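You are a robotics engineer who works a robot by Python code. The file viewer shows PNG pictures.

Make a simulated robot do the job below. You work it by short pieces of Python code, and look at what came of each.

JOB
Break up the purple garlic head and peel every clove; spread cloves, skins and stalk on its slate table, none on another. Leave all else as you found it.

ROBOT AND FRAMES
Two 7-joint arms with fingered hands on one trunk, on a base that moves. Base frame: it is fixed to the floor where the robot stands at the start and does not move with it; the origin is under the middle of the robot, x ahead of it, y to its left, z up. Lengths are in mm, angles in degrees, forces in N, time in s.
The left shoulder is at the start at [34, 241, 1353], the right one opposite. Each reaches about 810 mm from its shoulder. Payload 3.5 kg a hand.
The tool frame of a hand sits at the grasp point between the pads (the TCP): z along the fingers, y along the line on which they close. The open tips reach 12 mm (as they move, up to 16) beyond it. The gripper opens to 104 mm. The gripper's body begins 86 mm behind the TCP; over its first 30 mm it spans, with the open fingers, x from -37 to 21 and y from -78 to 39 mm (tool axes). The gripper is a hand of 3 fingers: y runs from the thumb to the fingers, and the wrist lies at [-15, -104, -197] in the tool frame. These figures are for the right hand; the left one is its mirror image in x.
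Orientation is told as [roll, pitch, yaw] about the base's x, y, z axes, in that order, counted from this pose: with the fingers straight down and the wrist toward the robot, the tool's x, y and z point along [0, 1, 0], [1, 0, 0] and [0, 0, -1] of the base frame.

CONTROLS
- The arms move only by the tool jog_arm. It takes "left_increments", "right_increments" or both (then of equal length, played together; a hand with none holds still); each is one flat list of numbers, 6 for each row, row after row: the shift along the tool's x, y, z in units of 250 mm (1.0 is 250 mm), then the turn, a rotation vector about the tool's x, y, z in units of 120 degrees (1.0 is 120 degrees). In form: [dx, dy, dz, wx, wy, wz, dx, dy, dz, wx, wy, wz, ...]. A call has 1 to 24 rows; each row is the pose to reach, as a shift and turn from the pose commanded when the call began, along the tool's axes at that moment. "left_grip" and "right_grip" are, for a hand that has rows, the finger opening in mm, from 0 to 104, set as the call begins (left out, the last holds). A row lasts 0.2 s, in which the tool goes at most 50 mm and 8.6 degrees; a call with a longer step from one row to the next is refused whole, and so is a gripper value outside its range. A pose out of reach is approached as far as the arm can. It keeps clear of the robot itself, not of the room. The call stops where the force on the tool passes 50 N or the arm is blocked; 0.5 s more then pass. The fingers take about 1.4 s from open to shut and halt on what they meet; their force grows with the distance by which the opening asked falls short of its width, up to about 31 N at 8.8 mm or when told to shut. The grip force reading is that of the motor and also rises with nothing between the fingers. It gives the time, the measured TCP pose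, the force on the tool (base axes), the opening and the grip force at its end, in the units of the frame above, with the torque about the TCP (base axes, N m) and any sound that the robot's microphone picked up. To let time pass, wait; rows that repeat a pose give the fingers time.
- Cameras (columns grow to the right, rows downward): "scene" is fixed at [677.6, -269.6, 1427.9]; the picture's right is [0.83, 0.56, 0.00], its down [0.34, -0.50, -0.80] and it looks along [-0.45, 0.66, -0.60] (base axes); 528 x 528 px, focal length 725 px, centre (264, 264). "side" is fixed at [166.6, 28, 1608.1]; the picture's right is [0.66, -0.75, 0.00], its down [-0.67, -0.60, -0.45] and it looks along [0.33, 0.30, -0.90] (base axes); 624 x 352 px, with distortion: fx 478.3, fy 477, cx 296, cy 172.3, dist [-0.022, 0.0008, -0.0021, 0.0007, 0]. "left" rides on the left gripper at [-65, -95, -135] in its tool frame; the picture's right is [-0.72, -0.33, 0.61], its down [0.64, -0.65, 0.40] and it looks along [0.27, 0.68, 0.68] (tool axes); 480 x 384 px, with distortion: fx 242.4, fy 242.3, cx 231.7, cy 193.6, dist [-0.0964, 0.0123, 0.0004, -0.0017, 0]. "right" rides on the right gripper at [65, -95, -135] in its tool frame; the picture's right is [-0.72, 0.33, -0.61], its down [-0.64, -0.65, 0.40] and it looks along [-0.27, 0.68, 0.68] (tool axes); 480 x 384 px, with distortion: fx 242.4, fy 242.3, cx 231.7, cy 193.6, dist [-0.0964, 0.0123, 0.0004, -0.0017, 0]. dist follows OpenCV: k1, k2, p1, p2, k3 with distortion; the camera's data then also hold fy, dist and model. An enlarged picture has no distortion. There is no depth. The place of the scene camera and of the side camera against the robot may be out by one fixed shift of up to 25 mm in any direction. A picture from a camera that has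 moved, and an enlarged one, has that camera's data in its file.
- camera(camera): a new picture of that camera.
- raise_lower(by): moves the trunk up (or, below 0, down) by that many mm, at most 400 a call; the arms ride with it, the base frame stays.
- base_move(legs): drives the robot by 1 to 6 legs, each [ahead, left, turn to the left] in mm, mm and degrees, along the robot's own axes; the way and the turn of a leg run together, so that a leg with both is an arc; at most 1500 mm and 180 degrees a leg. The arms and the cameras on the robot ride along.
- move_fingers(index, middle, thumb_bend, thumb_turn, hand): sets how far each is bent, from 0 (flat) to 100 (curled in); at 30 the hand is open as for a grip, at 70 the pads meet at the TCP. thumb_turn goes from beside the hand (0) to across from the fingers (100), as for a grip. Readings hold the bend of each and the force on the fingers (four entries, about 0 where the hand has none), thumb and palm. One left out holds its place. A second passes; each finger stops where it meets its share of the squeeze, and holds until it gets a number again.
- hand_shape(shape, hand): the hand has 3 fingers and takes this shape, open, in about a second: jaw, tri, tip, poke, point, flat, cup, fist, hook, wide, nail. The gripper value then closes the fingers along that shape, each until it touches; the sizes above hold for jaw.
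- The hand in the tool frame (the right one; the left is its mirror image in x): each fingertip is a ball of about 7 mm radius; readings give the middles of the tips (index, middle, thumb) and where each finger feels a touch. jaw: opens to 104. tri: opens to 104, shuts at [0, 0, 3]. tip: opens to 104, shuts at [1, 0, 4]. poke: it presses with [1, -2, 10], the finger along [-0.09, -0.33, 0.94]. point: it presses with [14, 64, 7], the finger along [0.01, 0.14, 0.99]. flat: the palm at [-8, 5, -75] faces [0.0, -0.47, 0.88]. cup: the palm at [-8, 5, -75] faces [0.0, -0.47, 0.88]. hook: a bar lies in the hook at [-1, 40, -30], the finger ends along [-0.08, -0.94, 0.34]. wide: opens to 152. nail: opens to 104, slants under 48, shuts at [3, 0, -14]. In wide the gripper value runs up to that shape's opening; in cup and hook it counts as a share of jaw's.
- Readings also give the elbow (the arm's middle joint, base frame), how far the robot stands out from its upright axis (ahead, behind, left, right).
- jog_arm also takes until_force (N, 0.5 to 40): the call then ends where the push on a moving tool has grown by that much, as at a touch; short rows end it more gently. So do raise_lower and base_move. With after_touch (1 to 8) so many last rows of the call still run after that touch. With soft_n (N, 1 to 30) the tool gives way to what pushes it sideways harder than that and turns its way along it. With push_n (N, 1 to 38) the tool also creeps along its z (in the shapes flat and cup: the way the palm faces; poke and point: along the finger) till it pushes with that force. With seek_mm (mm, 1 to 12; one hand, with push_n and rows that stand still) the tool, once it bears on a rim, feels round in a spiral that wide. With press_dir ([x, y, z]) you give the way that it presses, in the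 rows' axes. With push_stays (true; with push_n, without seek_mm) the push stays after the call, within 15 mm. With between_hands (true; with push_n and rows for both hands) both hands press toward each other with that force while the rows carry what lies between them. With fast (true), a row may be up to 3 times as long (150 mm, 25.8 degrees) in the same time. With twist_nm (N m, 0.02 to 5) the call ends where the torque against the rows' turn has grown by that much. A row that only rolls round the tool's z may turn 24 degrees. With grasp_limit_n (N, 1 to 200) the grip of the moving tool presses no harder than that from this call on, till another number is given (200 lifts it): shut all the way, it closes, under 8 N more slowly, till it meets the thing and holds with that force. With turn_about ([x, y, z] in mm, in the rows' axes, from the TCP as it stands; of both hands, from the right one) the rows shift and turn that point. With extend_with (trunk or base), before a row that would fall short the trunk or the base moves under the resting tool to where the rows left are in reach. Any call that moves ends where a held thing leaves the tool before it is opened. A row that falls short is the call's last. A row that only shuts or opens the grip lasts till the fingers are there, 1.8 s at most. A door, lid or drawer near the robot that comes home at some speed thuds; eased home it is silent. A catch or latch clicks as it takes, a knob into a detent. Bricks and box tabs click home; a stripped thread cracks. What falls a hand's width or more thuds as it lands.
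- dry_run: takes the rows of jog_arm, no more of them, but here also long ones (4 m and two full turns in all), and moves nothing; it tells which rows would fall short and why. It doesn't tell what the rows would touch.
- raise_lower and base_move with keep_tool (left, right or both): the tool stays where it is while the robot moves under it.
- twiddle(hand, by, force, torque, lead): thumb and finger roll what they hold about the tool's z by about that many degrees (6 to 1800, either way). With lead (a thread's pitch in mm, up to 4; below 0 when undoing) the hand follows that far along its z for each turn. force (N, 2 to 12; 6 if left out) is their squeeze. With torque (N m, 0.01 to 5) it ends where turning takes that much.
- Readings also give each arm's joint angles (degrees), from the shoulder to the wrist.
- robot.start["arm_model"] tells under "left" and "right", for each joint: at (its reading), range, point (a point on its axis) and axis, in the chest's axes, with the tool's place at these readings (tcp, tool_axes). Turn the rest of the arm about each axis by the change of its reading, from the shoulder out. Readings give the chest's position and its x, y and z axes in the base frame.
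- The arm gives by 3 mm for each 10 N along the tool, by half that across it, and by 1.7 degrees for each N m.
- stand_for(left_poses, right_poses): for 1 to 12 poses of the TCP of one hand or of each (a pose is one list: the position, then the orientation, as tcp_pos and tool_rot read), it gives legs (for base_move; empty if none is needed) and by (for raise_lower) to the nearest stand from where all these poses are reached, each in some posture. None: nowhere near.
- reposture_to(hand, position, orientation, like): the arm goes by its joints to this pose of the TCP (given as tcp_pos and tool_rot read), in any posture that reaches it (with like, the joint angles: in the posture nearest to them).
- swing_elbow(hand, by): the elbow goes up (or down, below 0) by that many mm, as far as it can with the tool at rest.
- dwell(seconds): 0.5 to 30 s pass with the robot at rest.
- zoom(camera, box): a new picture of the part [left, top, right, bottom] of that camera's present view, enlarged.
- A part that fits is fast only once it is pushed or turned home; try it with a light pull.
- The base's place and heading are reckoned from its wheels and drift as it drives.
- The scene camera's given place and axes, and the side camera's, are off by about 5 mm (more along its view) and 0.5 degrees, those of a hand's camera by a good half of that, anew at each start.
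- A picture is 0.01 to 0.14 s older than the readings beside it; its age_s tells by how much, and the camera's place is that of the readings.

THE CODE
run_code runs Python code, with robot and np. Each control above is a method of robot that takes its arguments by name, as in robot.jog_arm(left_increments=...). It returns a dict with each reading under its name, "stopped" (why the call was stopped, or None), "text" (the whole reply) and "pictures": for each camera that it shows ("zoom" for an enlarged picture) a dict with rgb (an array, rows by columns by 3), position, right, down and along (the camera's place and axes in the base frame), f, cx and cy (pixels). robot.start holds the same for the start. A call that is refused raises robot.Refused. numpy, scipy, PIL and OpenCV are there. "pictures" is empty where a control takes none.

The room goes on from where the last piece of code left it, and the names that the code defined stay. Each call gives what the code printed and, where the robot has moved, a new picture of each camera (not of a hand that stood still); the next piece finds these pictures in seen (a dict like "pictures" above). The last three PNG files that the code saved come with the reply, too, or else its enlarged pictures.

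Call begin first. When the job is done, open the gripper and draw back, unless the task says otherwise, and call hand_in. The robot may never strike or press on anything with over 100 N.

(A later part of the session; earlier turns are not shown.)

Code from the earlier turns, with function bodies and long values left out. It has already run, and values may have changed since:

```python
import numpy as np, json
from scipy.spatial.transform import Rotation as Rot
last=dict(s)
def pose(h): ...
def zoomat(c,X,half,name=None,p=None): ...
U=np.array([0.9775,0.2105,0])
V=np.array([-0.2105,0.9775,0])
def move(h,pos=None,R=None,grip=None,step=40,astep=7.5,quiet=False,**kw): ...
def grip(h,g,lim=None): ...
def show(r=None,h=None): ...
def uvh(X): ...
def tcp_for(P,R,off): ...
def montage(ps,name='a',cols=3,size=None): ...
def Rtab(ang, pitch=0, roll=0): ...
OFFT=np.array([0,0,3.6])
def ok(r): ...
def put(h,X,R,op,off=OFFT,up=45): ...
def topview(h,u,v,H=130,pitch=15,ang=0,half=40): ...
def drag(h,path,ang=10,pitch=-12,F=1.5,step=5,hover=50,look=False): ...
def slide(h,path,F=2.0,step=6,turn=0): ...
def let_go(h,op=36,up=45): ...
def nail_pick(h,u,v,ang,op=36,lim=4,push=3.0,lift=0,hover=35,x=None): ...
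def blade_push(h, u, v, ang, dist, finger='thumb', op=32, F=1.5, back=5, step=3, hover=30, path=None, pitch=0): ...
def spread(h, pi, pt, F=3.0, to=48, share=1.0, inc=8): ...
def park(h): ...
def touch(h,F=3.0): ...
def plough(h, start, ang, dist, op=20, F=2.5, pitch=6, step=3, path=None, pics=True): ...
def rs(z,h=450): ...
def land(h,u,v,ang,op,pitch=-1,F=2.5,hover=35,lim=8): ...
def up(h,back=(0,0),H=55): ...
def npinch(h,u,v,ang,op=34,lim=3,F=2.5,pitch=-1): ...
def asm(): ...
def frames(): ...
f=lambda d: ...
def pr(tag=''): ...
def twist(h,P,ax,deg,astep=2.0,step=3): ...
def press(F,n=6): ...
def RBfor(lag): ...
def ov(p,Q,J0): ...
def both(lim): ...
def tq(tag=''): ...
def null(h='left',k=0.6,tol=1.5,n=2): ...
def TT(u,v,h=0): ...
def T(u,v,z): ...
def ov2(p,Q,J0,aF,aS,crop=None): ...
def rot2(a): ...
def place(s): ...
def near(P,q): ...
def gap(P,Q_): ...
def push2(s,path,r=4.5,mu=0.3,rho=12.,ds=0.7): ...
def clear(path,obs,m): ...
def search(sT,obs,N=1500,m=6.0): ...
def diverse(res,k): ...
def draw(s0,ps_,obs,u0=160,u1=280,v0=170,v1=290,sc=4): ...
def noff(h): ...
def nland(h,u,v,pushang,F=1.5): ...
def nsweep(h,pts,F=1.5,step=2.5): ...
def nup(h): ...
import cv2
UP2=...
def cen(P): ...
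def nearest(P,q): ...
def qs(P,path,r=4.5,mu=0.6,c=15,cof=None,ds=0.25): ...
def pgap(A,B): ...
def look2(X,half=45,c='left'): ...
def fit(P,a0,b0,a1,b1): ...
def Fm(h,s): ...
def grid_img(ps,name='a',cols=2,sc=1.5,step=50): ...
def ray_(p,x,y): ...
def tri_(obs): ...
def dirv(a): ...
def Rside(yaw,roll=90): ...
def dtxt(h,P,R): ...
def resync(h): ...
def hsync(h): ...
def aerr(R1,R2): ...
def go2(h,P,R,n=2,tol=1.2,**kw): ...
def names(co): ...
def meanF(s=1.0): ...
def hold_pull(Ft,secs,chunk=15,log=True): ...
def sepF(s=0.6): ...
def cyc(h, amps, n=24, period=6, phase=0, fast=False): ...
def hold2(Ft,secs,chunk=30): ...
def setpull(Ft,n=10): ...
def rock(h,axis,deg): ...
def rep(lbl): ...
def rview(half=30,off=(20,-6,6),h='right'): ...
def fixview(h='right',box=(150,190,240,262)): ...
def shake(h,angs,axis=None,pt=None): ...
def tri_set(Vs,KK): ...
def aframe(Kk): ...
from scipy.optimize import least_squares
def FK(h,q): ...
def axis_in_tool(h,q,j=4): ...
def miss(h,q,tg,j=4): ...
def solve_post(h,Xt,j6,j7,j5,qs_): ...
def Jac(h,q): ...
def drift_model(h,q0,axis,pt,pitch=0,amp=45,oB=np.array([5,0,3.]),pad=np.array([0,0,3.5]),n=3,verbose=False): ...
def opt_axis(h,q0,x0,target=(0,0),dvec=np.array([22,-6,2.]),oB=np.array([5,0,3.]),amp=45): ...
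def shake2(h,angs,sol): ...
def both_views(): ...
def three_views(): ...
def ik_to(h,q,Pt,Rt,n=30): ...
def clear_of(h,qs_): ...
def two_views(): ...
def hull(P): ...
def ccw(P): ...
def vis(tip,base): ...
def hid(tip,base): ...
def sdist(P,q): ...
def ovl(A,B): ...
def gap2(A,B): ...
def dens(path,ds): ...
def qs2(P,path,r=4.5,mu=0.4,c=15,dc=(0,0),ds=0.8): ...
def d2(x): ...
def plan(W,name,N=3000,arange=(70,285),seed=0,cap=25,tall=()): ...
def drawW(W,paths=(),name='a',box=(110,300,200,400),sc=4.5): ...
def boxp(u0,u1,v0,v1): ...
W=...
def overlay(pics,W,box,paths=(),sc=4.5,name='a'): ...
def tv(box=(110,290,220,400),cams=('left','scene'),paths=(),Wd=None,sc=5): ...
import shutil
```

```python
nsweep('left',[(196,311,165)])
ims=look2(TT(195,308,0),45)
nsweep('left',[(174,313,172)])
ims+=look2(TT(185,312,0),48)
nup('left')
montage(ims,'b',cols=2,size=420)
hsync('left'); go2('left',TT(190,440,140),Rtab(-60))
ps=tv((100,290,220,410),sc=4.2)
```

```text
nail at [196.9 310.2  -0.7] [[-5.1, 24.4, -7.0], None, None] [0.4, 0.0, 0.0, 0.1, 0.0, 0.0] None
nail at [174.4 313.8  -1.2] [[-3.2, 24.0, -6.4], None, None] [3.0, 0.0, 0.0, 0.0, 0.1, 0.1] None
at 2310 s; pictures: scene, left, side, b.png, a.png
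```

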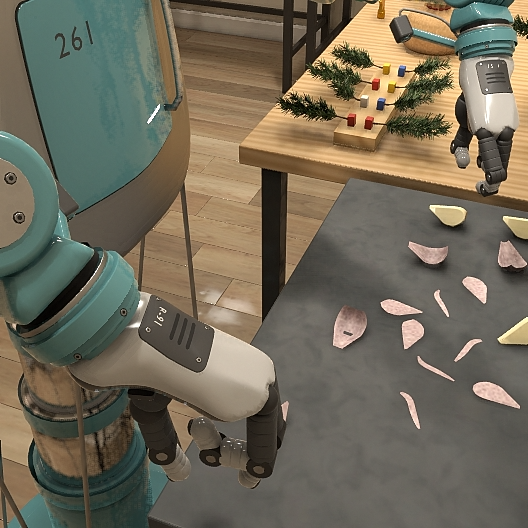

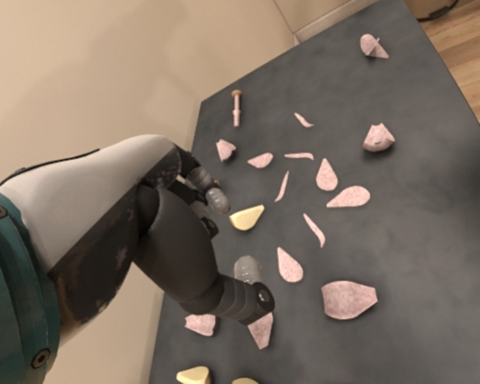

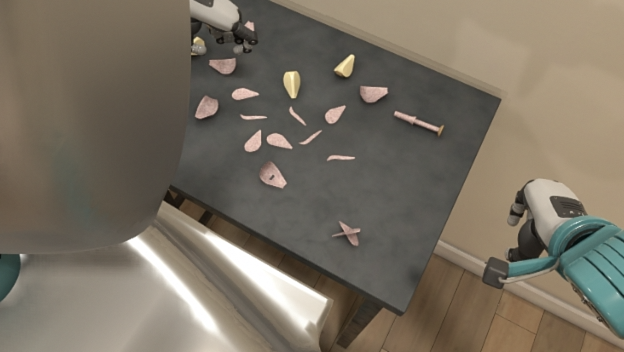

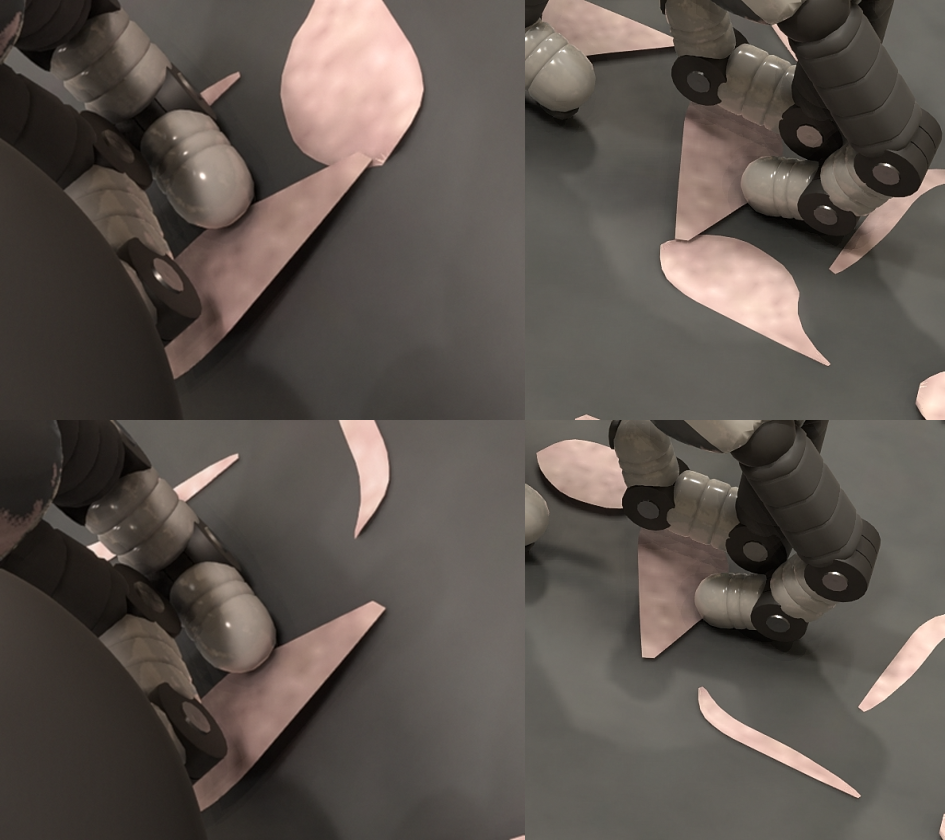

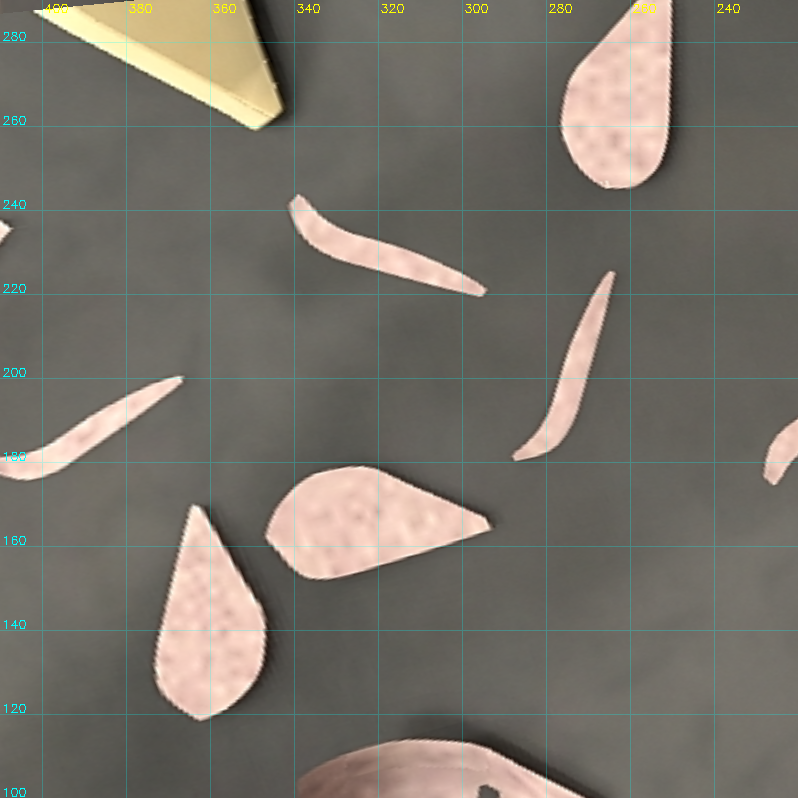

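```python
W['S2']=hid((165,293.5),(162.5,346)); W['S1']=hid((225,264.5),(181,287))
X1=TT(62,128,10)
V7=[zoomat('left',X1,36)]
go2('left',TT(150,520,180),Rtab(-50))
hsync('right')
go2('right',TT(90,70,90),Rtab(10)); V7.append(zoomat('right',X1,36))
go2('right',TT(130,120,90),Rtab(50)); V7.append(zoomat('right',X1,36))
go2('right',TT(130,150,90),Rtab(95)); V7.append(zoomat('right',X1,36))
go2('right',TT(200,100,150),Rtab(50))
V7+=[zoomat('scene',X1,36),zoomat('side',X1,36)]
print(grid_img(V7,cols=3,sc=1.05))
for p in V7: print(uvh(np.array(p['position'])).round())
```

```text
(655, 554)
[ 92. 490. 275.]
[-16. 116. 224.]
[ 16.  88. 225.]
[ 73.  49. 224.]
[ 238. -318.  571.]
[-199.   80.  751.]
at 2321 s; pictures: scene, right, left, side, a.png
```

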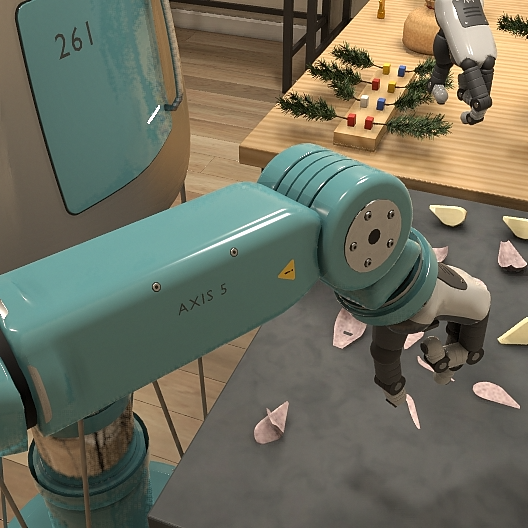

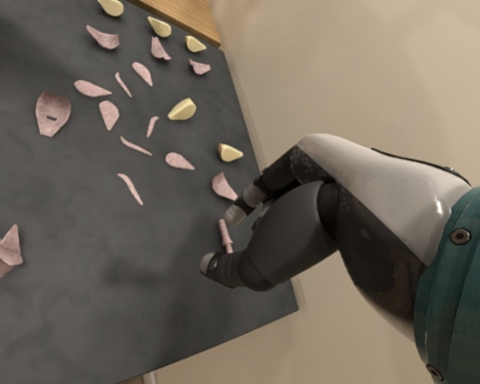

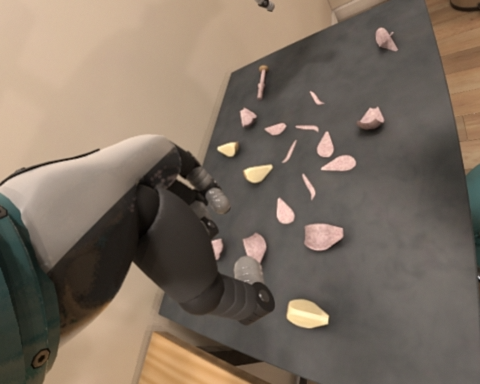

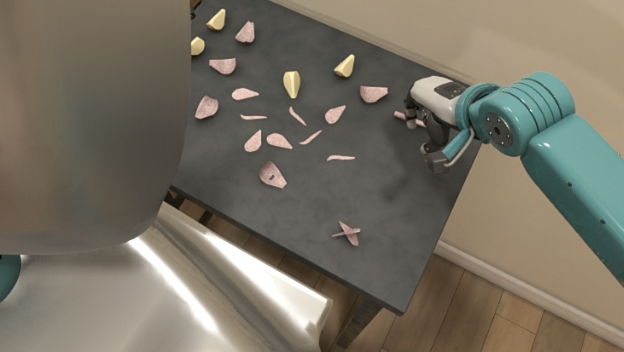

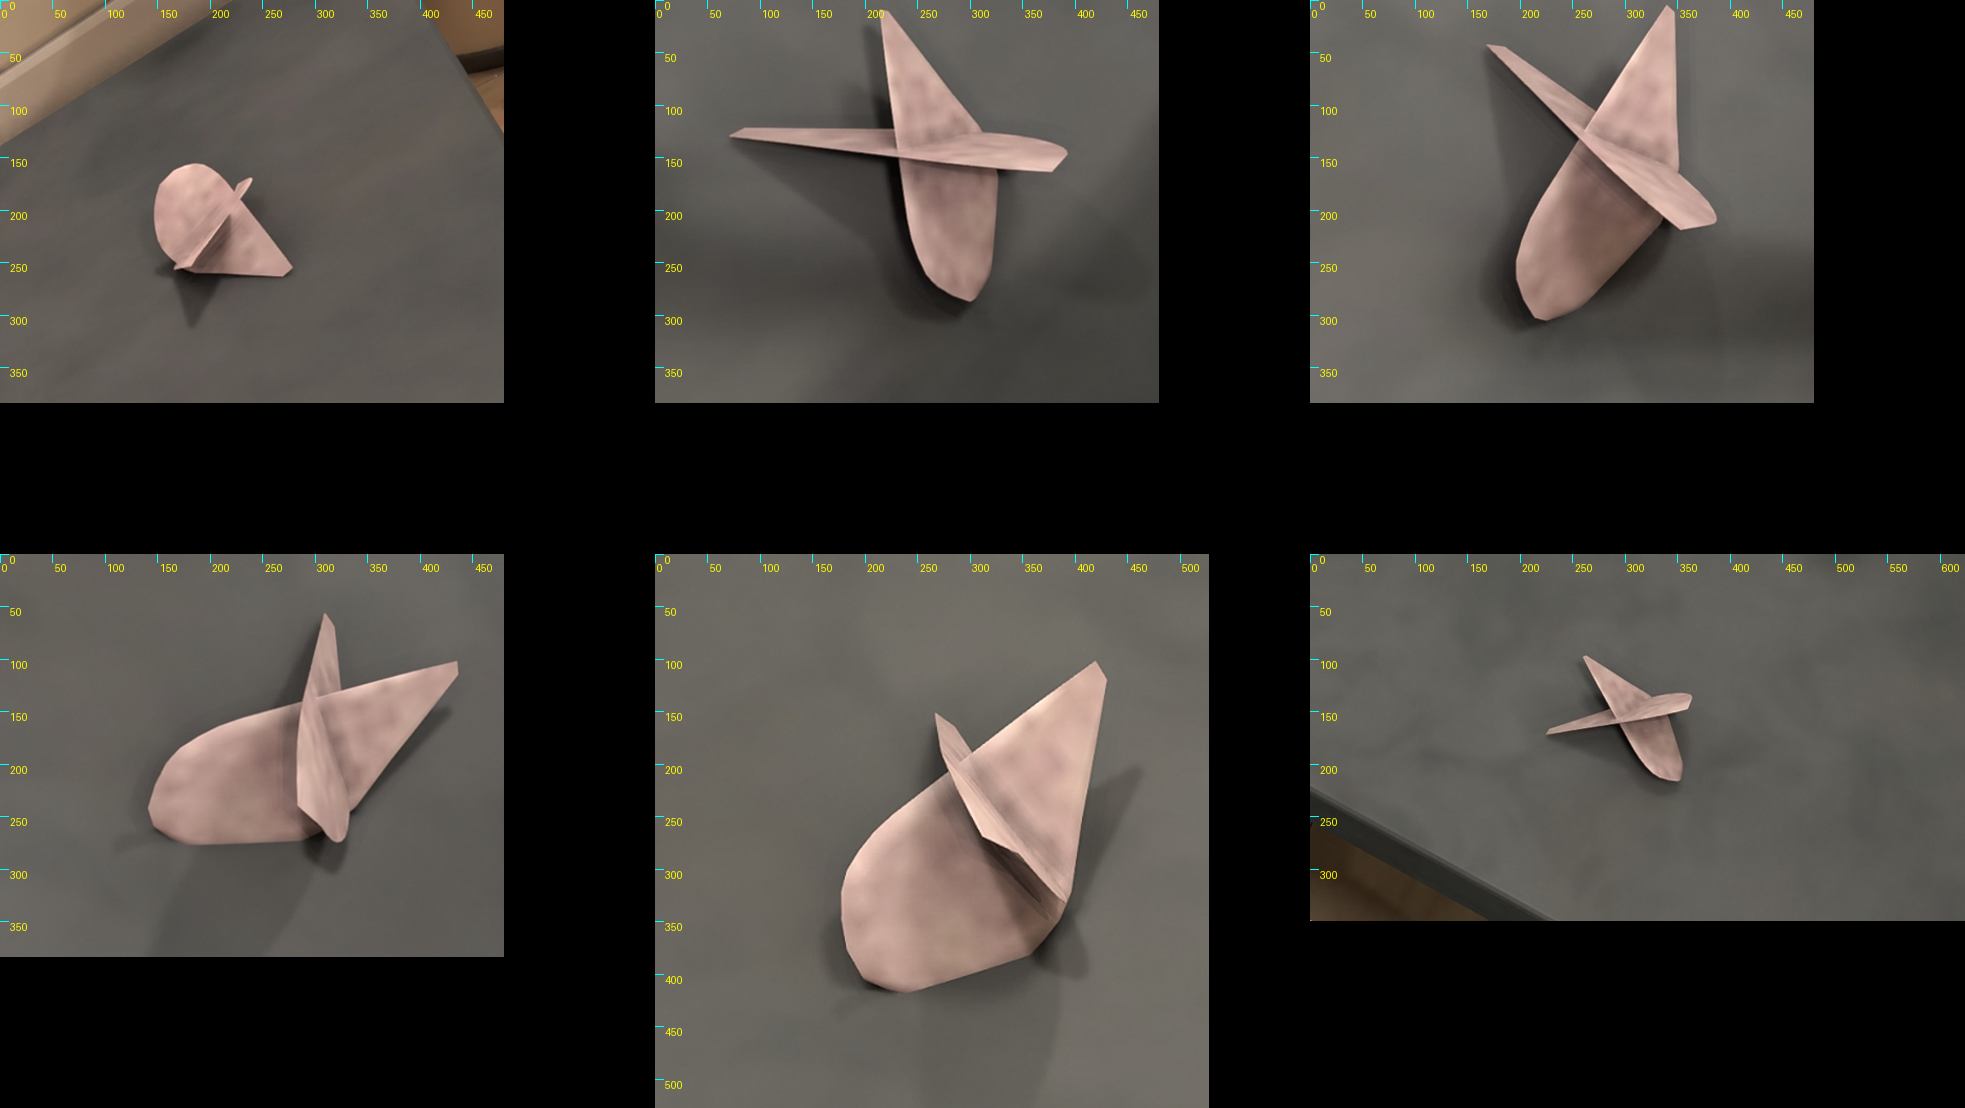

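```python
tipL=np.array([220.6,234.5]);baseL=np.array([173,219.]); exL=(tipL-baseL)/np.linalg.norm(tipL-baseL); eyL=np.array([exL[1],-exL[0]])
OUT=np.c_[(UP2-baseL)@exL,(UP2-baseL)@eyL]   # x: base->tip, y: toward the round side
print(OUT.round(1).tolist())
def projp(p,X3):
    dd=X3-np.array(p['position']); z_=dd@np.array(p['along'])
    return np.c_[p['cx']+p['f']*(dd@np.array(p['right']))/z_,p['cy']+p['f']*(dd@np.array(p['down']))/z_]
def plate(x): return x[:3]+np.c_[OUT,np.zeros(len(OUT))]@Rot.from_rotvec(x[3:6]).as_matrix().T
def sd_many(P,Qs):
    P=ccw(P); a=P[None];ab=(np.roll(P,-1,0)-P)[None];qa=Qs[:,None]-a
    t_=np.clip((qa*ab).sum(2)/np.maximum((ab*ab).sum(2),1e-9),0,1); dd=np.linalg.norm(qa-t_[...,None]*ab,axis=2).min(1)
    ins=((ab[...,0]*qa[...,1]-ab[...,1]*qa[...,0])>0).all(1); return np.where(ins,-dd,dd)
def contour(p,Xc):
    im=p['rgb'].astype(int); m=((im[...,0]-im[...,1]>17)&(im[...,0]>85)&(im[...,1]-im[...,2]<24)).astype(np.uint8)
    m=cv2.morphologyEx(m,cv2.MORPH_CLOSE,np.ones((3,3),np.uint8))
    cs,_=cv2.findContours(m,cv2.RETR_EXTERNAL,cv2.CHAIN_APPROX_NONE); c0=projp(p,Xc[None])[0]
    c=max(cs,key=lambda c:cv2.contourArea(c)*np.exp(-max(0,-cv2.pointPolygonTest(c,(float(c0[0]),float(c0[1])),True))/20))[:,0,:].astype(float)
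    c=c[(c[:,0]>1)&(c[:,1]>1)&(c[:,0]<m.shape[1]-2)&(c[:,1]<m.shape[0]-2)]
    return c[::max(1,len(c)//90)]+0.5
def init_plate(base,tip,ydir):
    e1_=(tip-base)/np.linalg.norm(tip-base); e2_=ydir-e1_*(ydir@e1_); e2_/=np.linalg.norm(e2_)
    return np.r_[base,Rot.from_matrix(np.c_[e1_,e2_,np.cross(e1_,e2_)]).as_rotvec()]
def fitpair(Vs,x0,Xc):
    cs=[contour(p,Xc) for p in Vs]; scs=[np.linalg.norm(Xc-np.array(p['position']))/p['f'] for p in Vs]
    def res_(x):
        A3,B3=plate(x[:6]),plate(x[6:12]); out=[]
        for i,(p,c,s_) in enumerate(zip(Vs,cs,scs)):
            cq=c+x[12+2*i:14+2*i]/s_
            out.append(np.minimum(sd_many(projp(p,A3),cq),sd_many(projp(p,B3),cq))*s_)
        return np.r_[np.concatenate(out),1.0*x[12:]]
    s_=least_squares(res_,np.r_[x0,np.zeros(2*len(Vs))],loss='soft_l1',f_scale=0.7,x_scale=[1,1,1,.03,.03,.03]*2+[1]*(2*len(Vs)),max_nfev=60)
    return s_.x,np.sqrt(np.mean(s_.fun**2))
K7=tri_set(V7,{'Atip':[(1,218,11),(2,344,8.6),(3,436,108.6),(4,425,110),(5,262,98)],'Abase':[(1,305,284),(2,219,304),(3,144,249.5),(5,350,214)],
'Btip':[(0,274,259),(1,78,126),(2,177,44),(3,313,63),(5,227,170)],'Bbase':[(1,385,155),(2,362,217),(4,330,277),(5,362,144)]})
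best=None
for sb in (1,-1):
    x0=np.r_[init_plate(K7['Abase'],K7['Atip'],U*0.7+np.array([0,0,-.7])*1),init_plate(K7['Bbase'],K7['Btip'],sb*(U*0.5-np.array([0,0,.8])))]
    for sa in (1,-1):
        x0[:6]=init_plate(K7['Abase'],K7['Atip'],U*0.8+sa*np.array([0,0,.5]))
        x_,e=fitpair(V7,x0,X1); print(sa,sb,round(e,2))
        if best is None or e<best[1]: best=(x_,e)
xP=best[0]
for nm,xx in (('A',xP[:6]),('B',xP[6:12])):
    Rp_=Rot.from_rotvec(xx[3:]).as_matrix(); TU=np.array([U,V,[0,0,1]])
    print(nm,'base',uvh(xx[:3]).round(1),'ex',(TU@Rp_[:,0]).round(2),'ey',(TU@Rp_[:,1]).round(2),'n',(TU@Rp_[:,2]).round(2))
    print(np.array([uvh(p) for p in plate(xx)]).round().astype(int).tolist())
```

```text
[[50.3, -1.1], [33.3, -5.4], [16.7, -9.3], [12.6, -9.6], [8.2, -8.9], [4.1, -6.0], [0.3, -1.0], [0.0, 1.6], [1.6, 6.3], [4.2, 9.8], [8.2, 13.5], [12.8, 15.7], [17.8, 16.5], [23.0, 16.4], [26.7, 15.0], [49.8, 1.0]]
Atip [ 75.1 154.2  20.1] [1.2, 0.7, 1.3, 0.8, 0.2]
Abase [ 57.9 110.4   7.3] [1.2, 0.0, 0.8, 0.5]
Btip [ 53.1 154.4   2.5] [0.9, 1.2, 0.4, 0.8, 0.3]
Bbase [ 75.2 117.5  24.8] [0.7, 1.0, 0.2, 0.2]
1 1 0.46
-1 1 0.46
1 -1 0.97
-1 -1 0.96
A base [ 58.3 110.7   4.1] ex [0.34 0.88 0.34] ey [ 0.8  -0.07 -0.59] n [-0.5   0.47 -0.73]
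[[74, 155, 22], [65, 140, 19], [56, 126, 15], [55, 122, 14], [54, 119, 12], [55, 115, 9], [58, 111, 5], [60, 111, 3], [64, 112, 1], [68, 114, 0], [72, 117, -1], [75, 121, -1], [77, 125, 0], [79, 130, 2], [79, 133, 4], [76, 154, 21]]
B base [ 75.8 117.4  26.7] ex [-0.45  0.75 -0.49] ey [ 0.7  -0.04 -0.71] n [-0.55 -0.66 -0.51]
[[52, 155, 3], [57, 142, 14], [62, 130, 25], [63, 127, 27], [66, 124, 29], [70, 121, 29], [75, 118, 27], [77, 117, 26], [79, 118, 21], [81, 120, 18], [82, 123, 13], [81, 126, 9], [79, 130, 6], [77, 134, 4], [74, 137, 3], [54, 155, 2]]
at 2321 s; pictures: none, as the robot has not moved
```

```python
def frame_(x): return x[:3],Rot.from_rotvec(x[3:6]).as_matrix()
def crossing(xa,xb):
    (pa,Ra),(pb,Rb)=frame_(xa),frame_(xb); out=[]
    for (p1,R1_,x2,(p2,R2_)) in ((pa,Ra,xa,(pb,Rb)),(pb,Rb,xb,(pa,Ra))):
        P3=plate(x2); s_=(P3-p2)@R2_[:,2]; pts=[]
        for i in range(len(P3)):
            j=(i+1)%len(P3)
            if s_[i]*s_[j]<0: pts.append(P3[i]+(P3[j]-P3[i])*s_[i]/(s_[i]-s_[j]))
        out.append(pts)
    c=np.cross(Ra[:,2],Rb[:,2]); c/=np.linalg.norm(c)
    ia=sorted(p@c for p in out[0]); ib=sorted(p@c for p in out[1])
    eng=min(ia[-1],ib[-1])-max(ia[0],ib[0]) if ia and ib else 0
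    return [[(Ra.T@(p-pa))[:2].round(1).tolist() for p in out[0]],[(Rb.T@(p-pb))[:2].round(1).tolist() for p in out[1]]],round(eng,1),c
print(crossing(xP[:6],xP[6:12]))
def dplate(x,q):
    p,R=frame_(x); l=R.T@(q-p); s_=max(sd_many(OUT,l[None,:2])[0],0); return np.hypot(s_,l[2])
pB,RB=frame_(xP[6:12]); nB=RB[:,2]*np.sign(RB[2,2]); exB=RB[:,0]
def mkgrip(tilt,phi,xl=8,yl=2.5):
    hz=nB*[1,1,0]; hz/=np.linalg.norm(hz); y=hz*np.cos(np.radians(tilt))+np.array([0,0,1.])*np.sin(np.radians(tilt))
    z0=np.array([0,0,-1.])+y*y[2]; z0/=np.linalg.norm(z0); x0=np.cross(y,z0); z=z0*np.cos(np.radians(phi))+x0*np.sin(np.radians(phi))
    return pB+RB@[xl,yl,0],np.c_[np.cross(y,z),y,z]
FP={'tt':(0,-13,3),'it':(1,13,4),'tIP':(0,-27,-16),'iDIP':(1,24,-9),'iPIP':(1,37,-27),'mPIP':(-18,30,-22),'mDIP':(-14,5,-38),'then':(5,-48,-60),'body':(-37,-78,-90)}
for tilt,phi in ((31,0),(25,40),(18,50),(10,55)):
    Xg,Rg=mkgrip(tilt,phi); Pg=tcp_for(Xg,Rg,OFFT)
    print(tilt,phi,uvh(Xg).round(1),'exB',(Rg.T@exB).round(2),{k:(round(uvh(Pg+Rg@np.array(v))[2]),round(dplate(xP[:6],Pg+Rg@np.array(v))),round(dplate(xP[6:12],Pg+Rg@np.array(v)))) for k,v in FP.items()})
    print('   ',dtxt('right',Pg,Rg))
```

```text
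([[[27.8, -6.7], [25.6, 15.4]], [[24.7, -7.4], [20.8, 16.5]]], np.float64(20.4), array([-0.78, -0.01,  0.62]))
31 0 [ 73.9 123.3  21. ] exB [ 0.83 -0.01  0.56] {'tt': (15, 10, 13), 'it': (27, 17, 13), 'tIP': (24, 23, 29), 'iDIP': (44, 30, 24), 'iPIP': (66, 49, 43), 'mPIP': (58, 53, 38), 'mDIP': (59, 53, 36), 'then': (51, 69, 73), 'body': (61, 118, 121)}
    every row is in reach
25 40 [ 73.9 123.3  21. ] exB [0.27 0.05 0.96] {'tt': (16, 11, 13), 'it': (27, 17, 13), 'tIP': (23, 28, 29), 'iDIP': (41, 32, 25), 'iPIP': (59, 53, 44), 'mPIP': (41, 50, 38), 'mDIP': (44, 57, 36), 'then': (48, 75, 73), 'body': (32, 120, 121)}
    every row is in reach
18 50 [ 73.9 123.3  21. ] exB [0.11 0.12 0.99] {'tt': (17, 12, 13), 'it': (26, 16, 13), 'tIP': (25, 30, 28), 'iDIP': (37, 31, 25), 'iPIP': (52, 52, 44), 'mPIP': (33, 47, 38), 'mDIP': (38, 54, 37), 'then': (49, 78, 73), 'body': (27, 120, 121)}
    every row is in reach
10 55 [ 73.9 123.3  21. ] exB [0.04 0.2  0.98] {'tt': (19, 14, 12), 'it': (24, 15, 12), 'tIP': (27, 32, 27), 'iDIP': (33, 29, 25), 'iPIP': (46, 50, 45), 'mPIP': (26, 44, 38), 'mDIP': (34, 53, 37), 'then': (53, 80, 72), 'body': (31, 122, 121)}
    every row is in reach
at 2321 s; pictures: scene, side
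```

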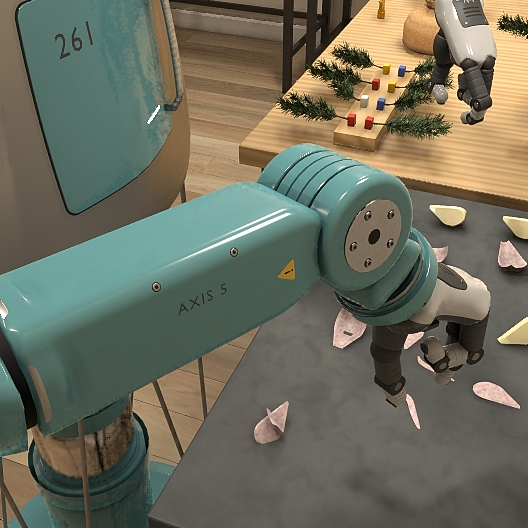

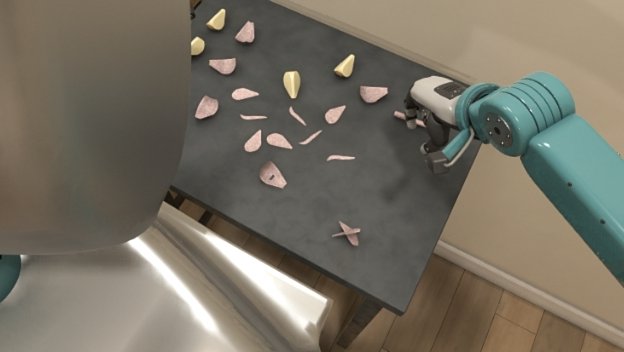

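```python
grip('right',12,5)
Xg,Rg=mkgrip(25,48,10.5,3); Pg=tcp_for(Xg,Rg,OFFT)
hsync('right')
print(go2('right',Pg-exB*35+[0,0,70],Rg))
print(go2('right',Pg-exB*22,Rg))
show(h='right'); print(last['right_joint angles'])
Vh=[zoomat(c,Xg-exB*5,36) for c in ('right','left','scene','side')]
grid_img(Vh,sc=1.15)
```

```text
(np.float64(1.6), np.float64(0.3))
(np.float64(1.1), np.float64(0.2))
right uvz [ 84.2 107.1  32.9] rot [48.1, -25.2, 62.6] F [0.7, -1.0, 0.0] open 14.7 gf 0.2 ff [0.1, 0.0, 0.0, 0.0, 0.0, 0.1] tips [[1.1, 13.0, 3.7], [-9.3, -3.5, -46.5], [0.6, -13.5, 2.9]]
[24.7, 38.8, -52.7, 70.6, 137.2, -60.5, -70.7]
at 2326 s; pictures: scene, right, side, a.png
```

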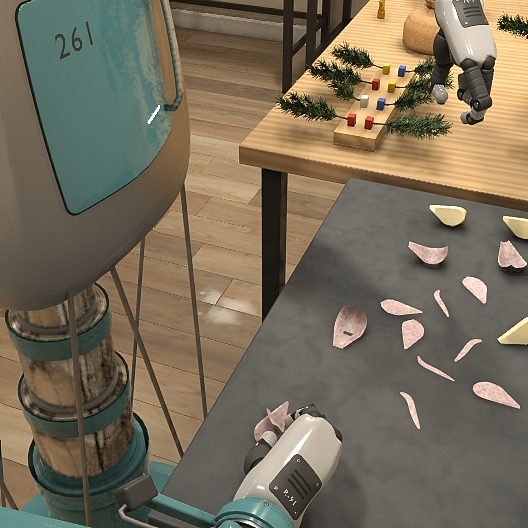

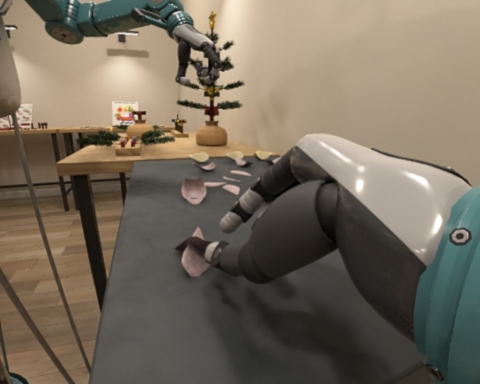

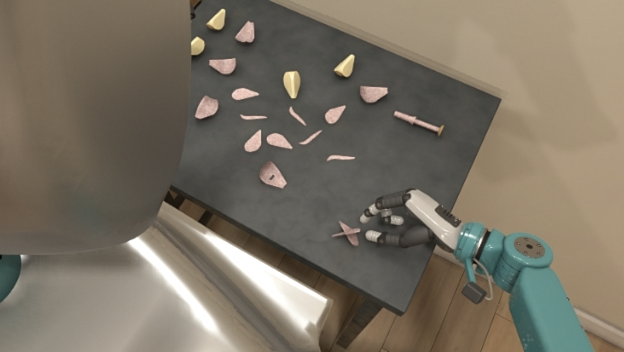

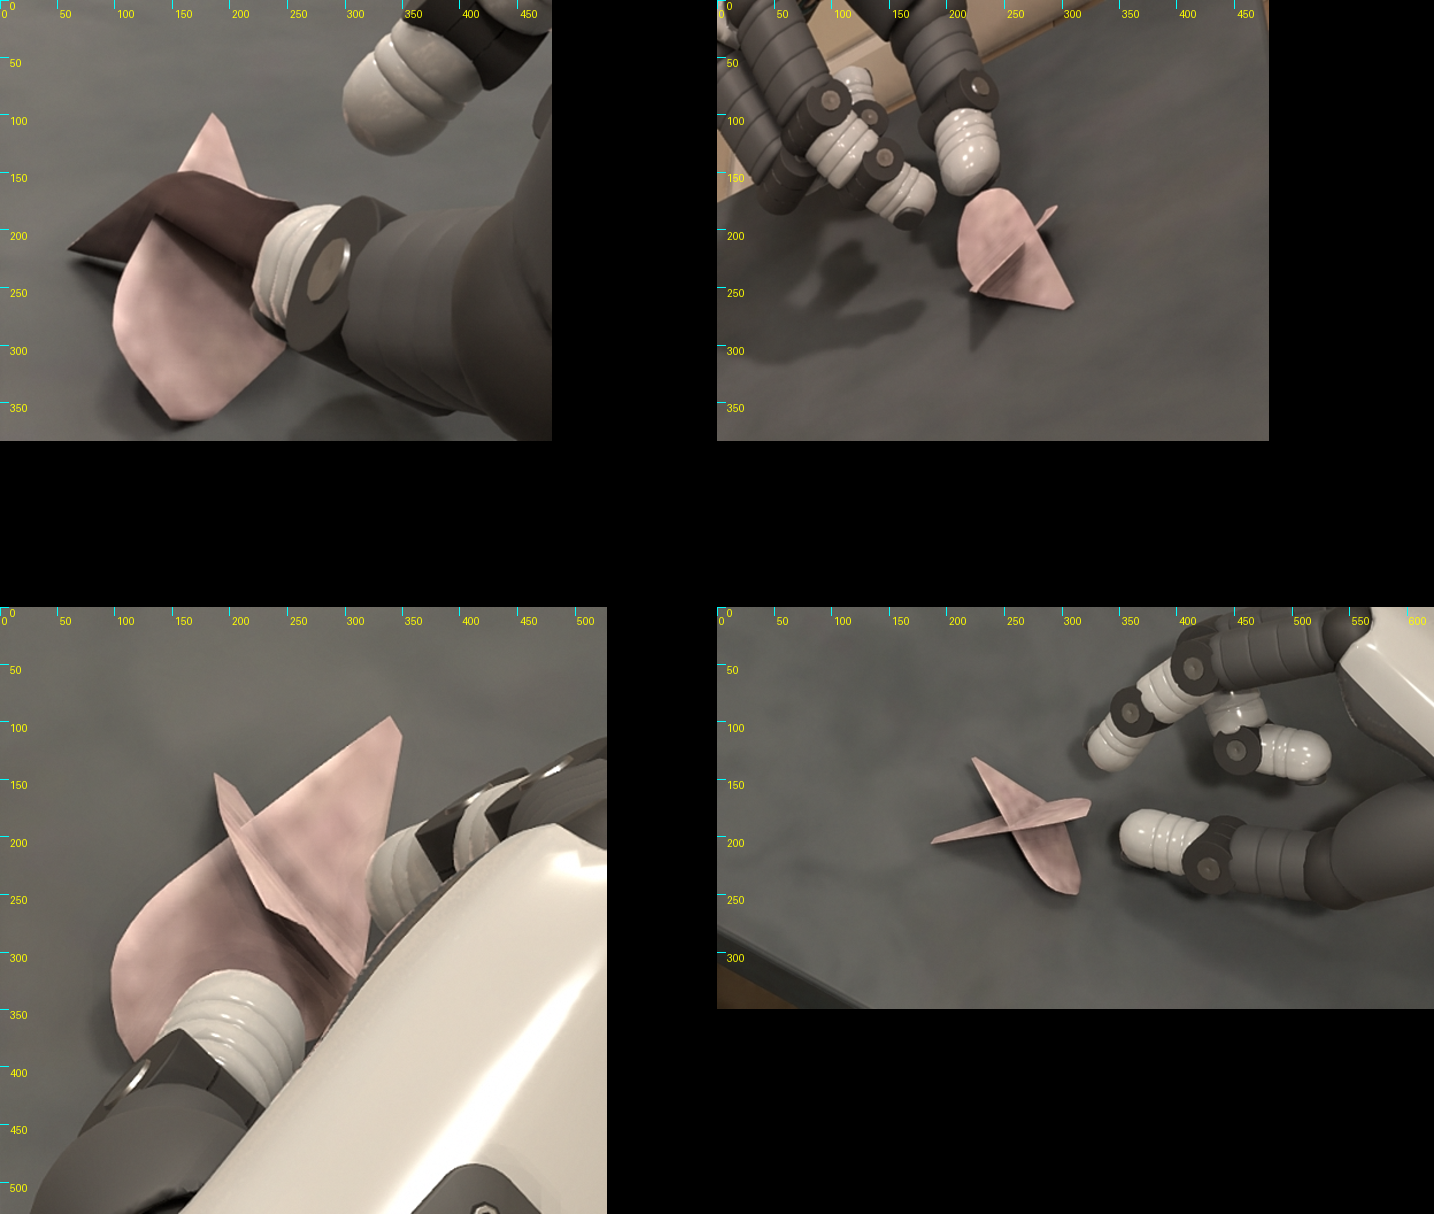

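```python
hsync('right'); Pr,Rr=pose('right')
r=move('right',Pr+exB*22-Rg[:,1]*0.7,Rr,step=4,until_force=2.5)
show(h='right')
Vh=[zoomat(c,Xg,36) for c in ('scene','side')]
grip('right',0,5); show(h='right'); print(last.get('right_touch'))
Vh+=[zoomat(c,Xg,36) for c in ('right','left')]
grid_img(Vh,sc=1.1)
```

```text
right uvz [ 73.7 122.9  22.1] rot [48.1, -25.2, 62.6] F [-0.1, 0.2, 0.4] open 14.7 gf 0.1 ff [0.1, 0.0, 0.0, 0.0, 0.0, 0.0] tips [[1.1, 13.0, 3.7], [-9.3, -3.5, -46.5], [0.6, -13.5, 2.9]]
right uvz [ 73.8 122.9  22.2] rot [48.1, -25.2, 62.6] F [0.1, 0.4, 0.4] open 0.0 gf 4.8 ff [0.1, 0.0, 0.0, 0.0, 0.0, 0.1] tips [[2.0, 4.1, 3.7], [-9.0, -3.3, -47.9], [-0.7, -7.4, 3.4]]
[[1.9, -1.0, 2.8], None, [2.0, 0.5, 3.8]]
at 2329 s; pictures: scene, right, side, a.png
```

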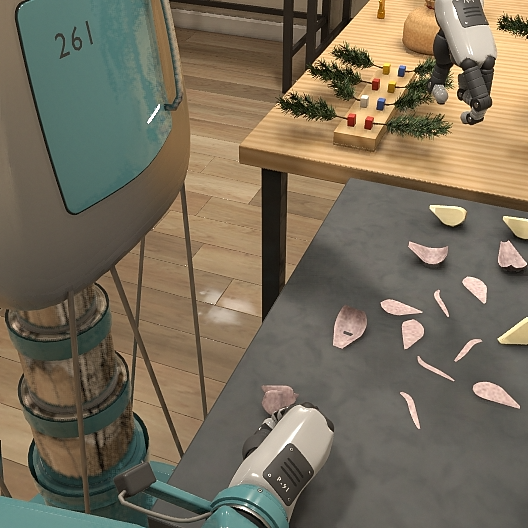

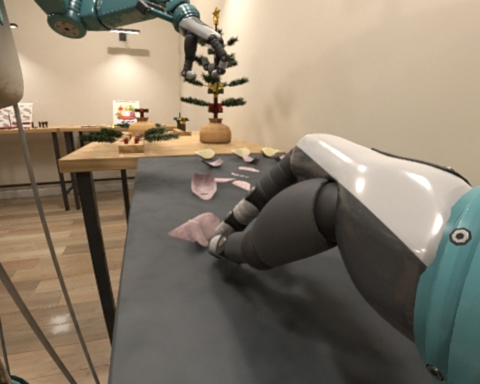

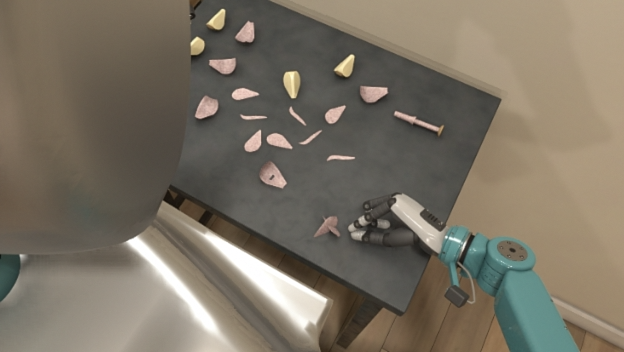

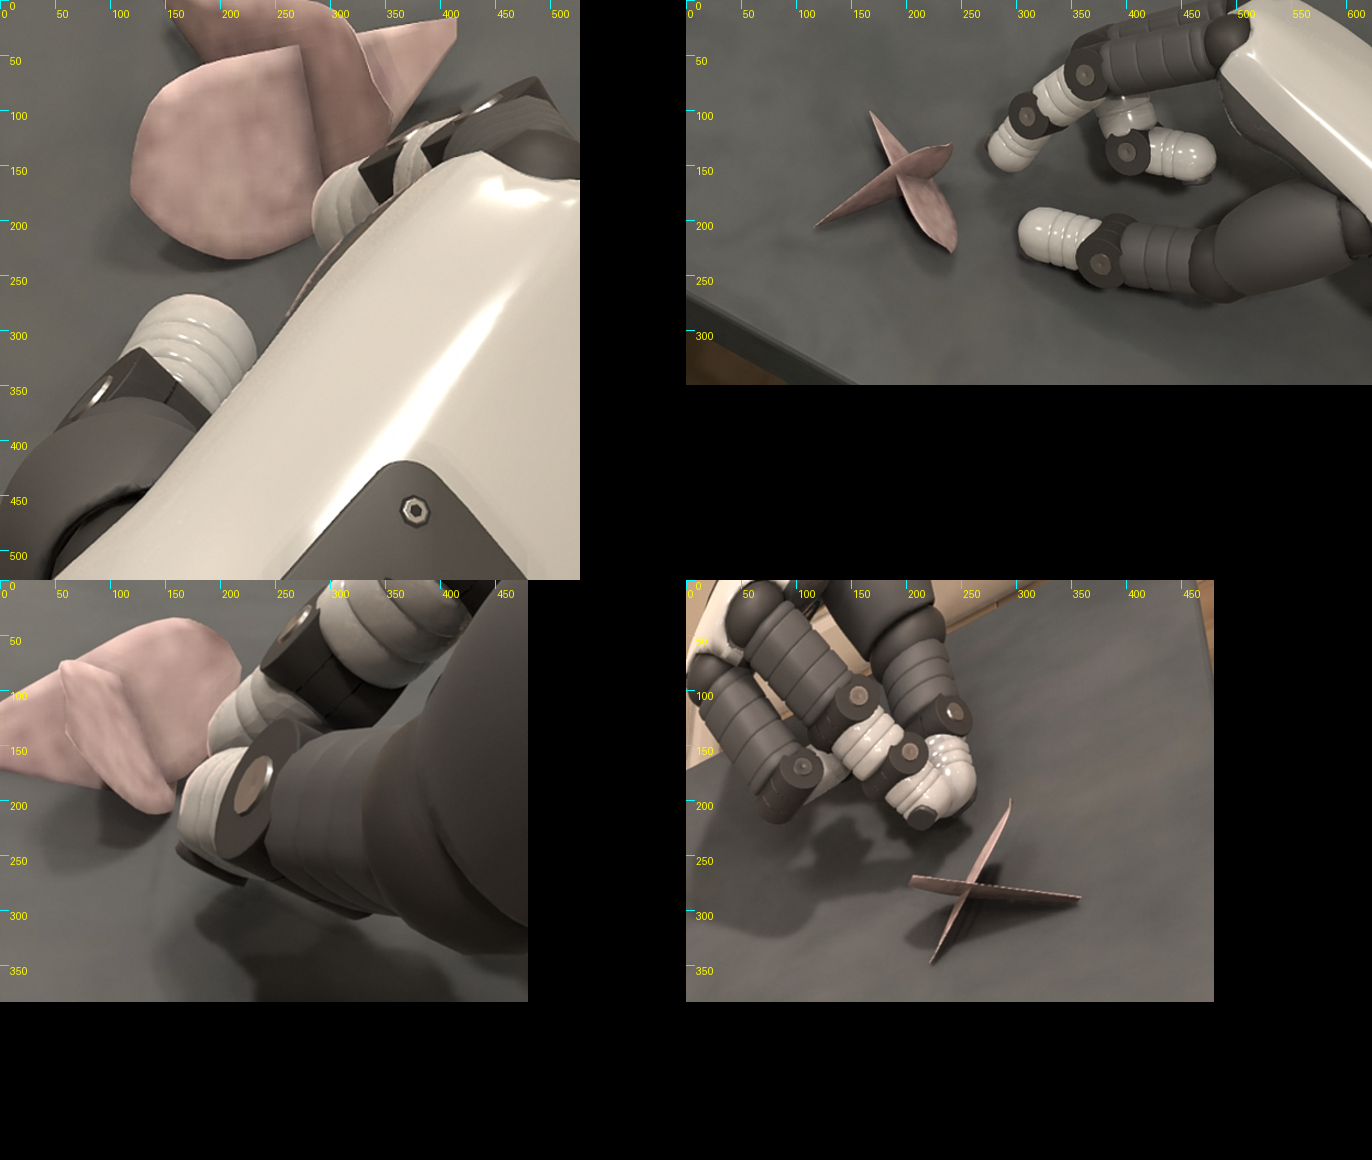

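```python
hsync('right'); Pr,Rr=pose('right')
move('right',Pr-exB*30,Rr,step=10); grip('right',12,5)
go2('right',Pr-exB*40+[0,0,50],Rr)
X1=TT(58,152,10); V8=[zoomat('right',X1,36)]
go2('right',TT(130,140,100),Rtab(50)); V8.append(zoomat('right',X1,36))
go2('right',TT(110,100,100),Rtab(10)); V8.append(zoomat('right',X1,36))
go2('right',TT(200,100,150),Rtab(50))
V8+=[zoomat('left',X1,36),zoomat('scene',X1,36),zoomat('side',X1,36)]
print(grid_img(V8,cols=3,sc=1.0))
```

```text
(624, 528)
at 2339 s; pictures: scene, right, side, a.png
```

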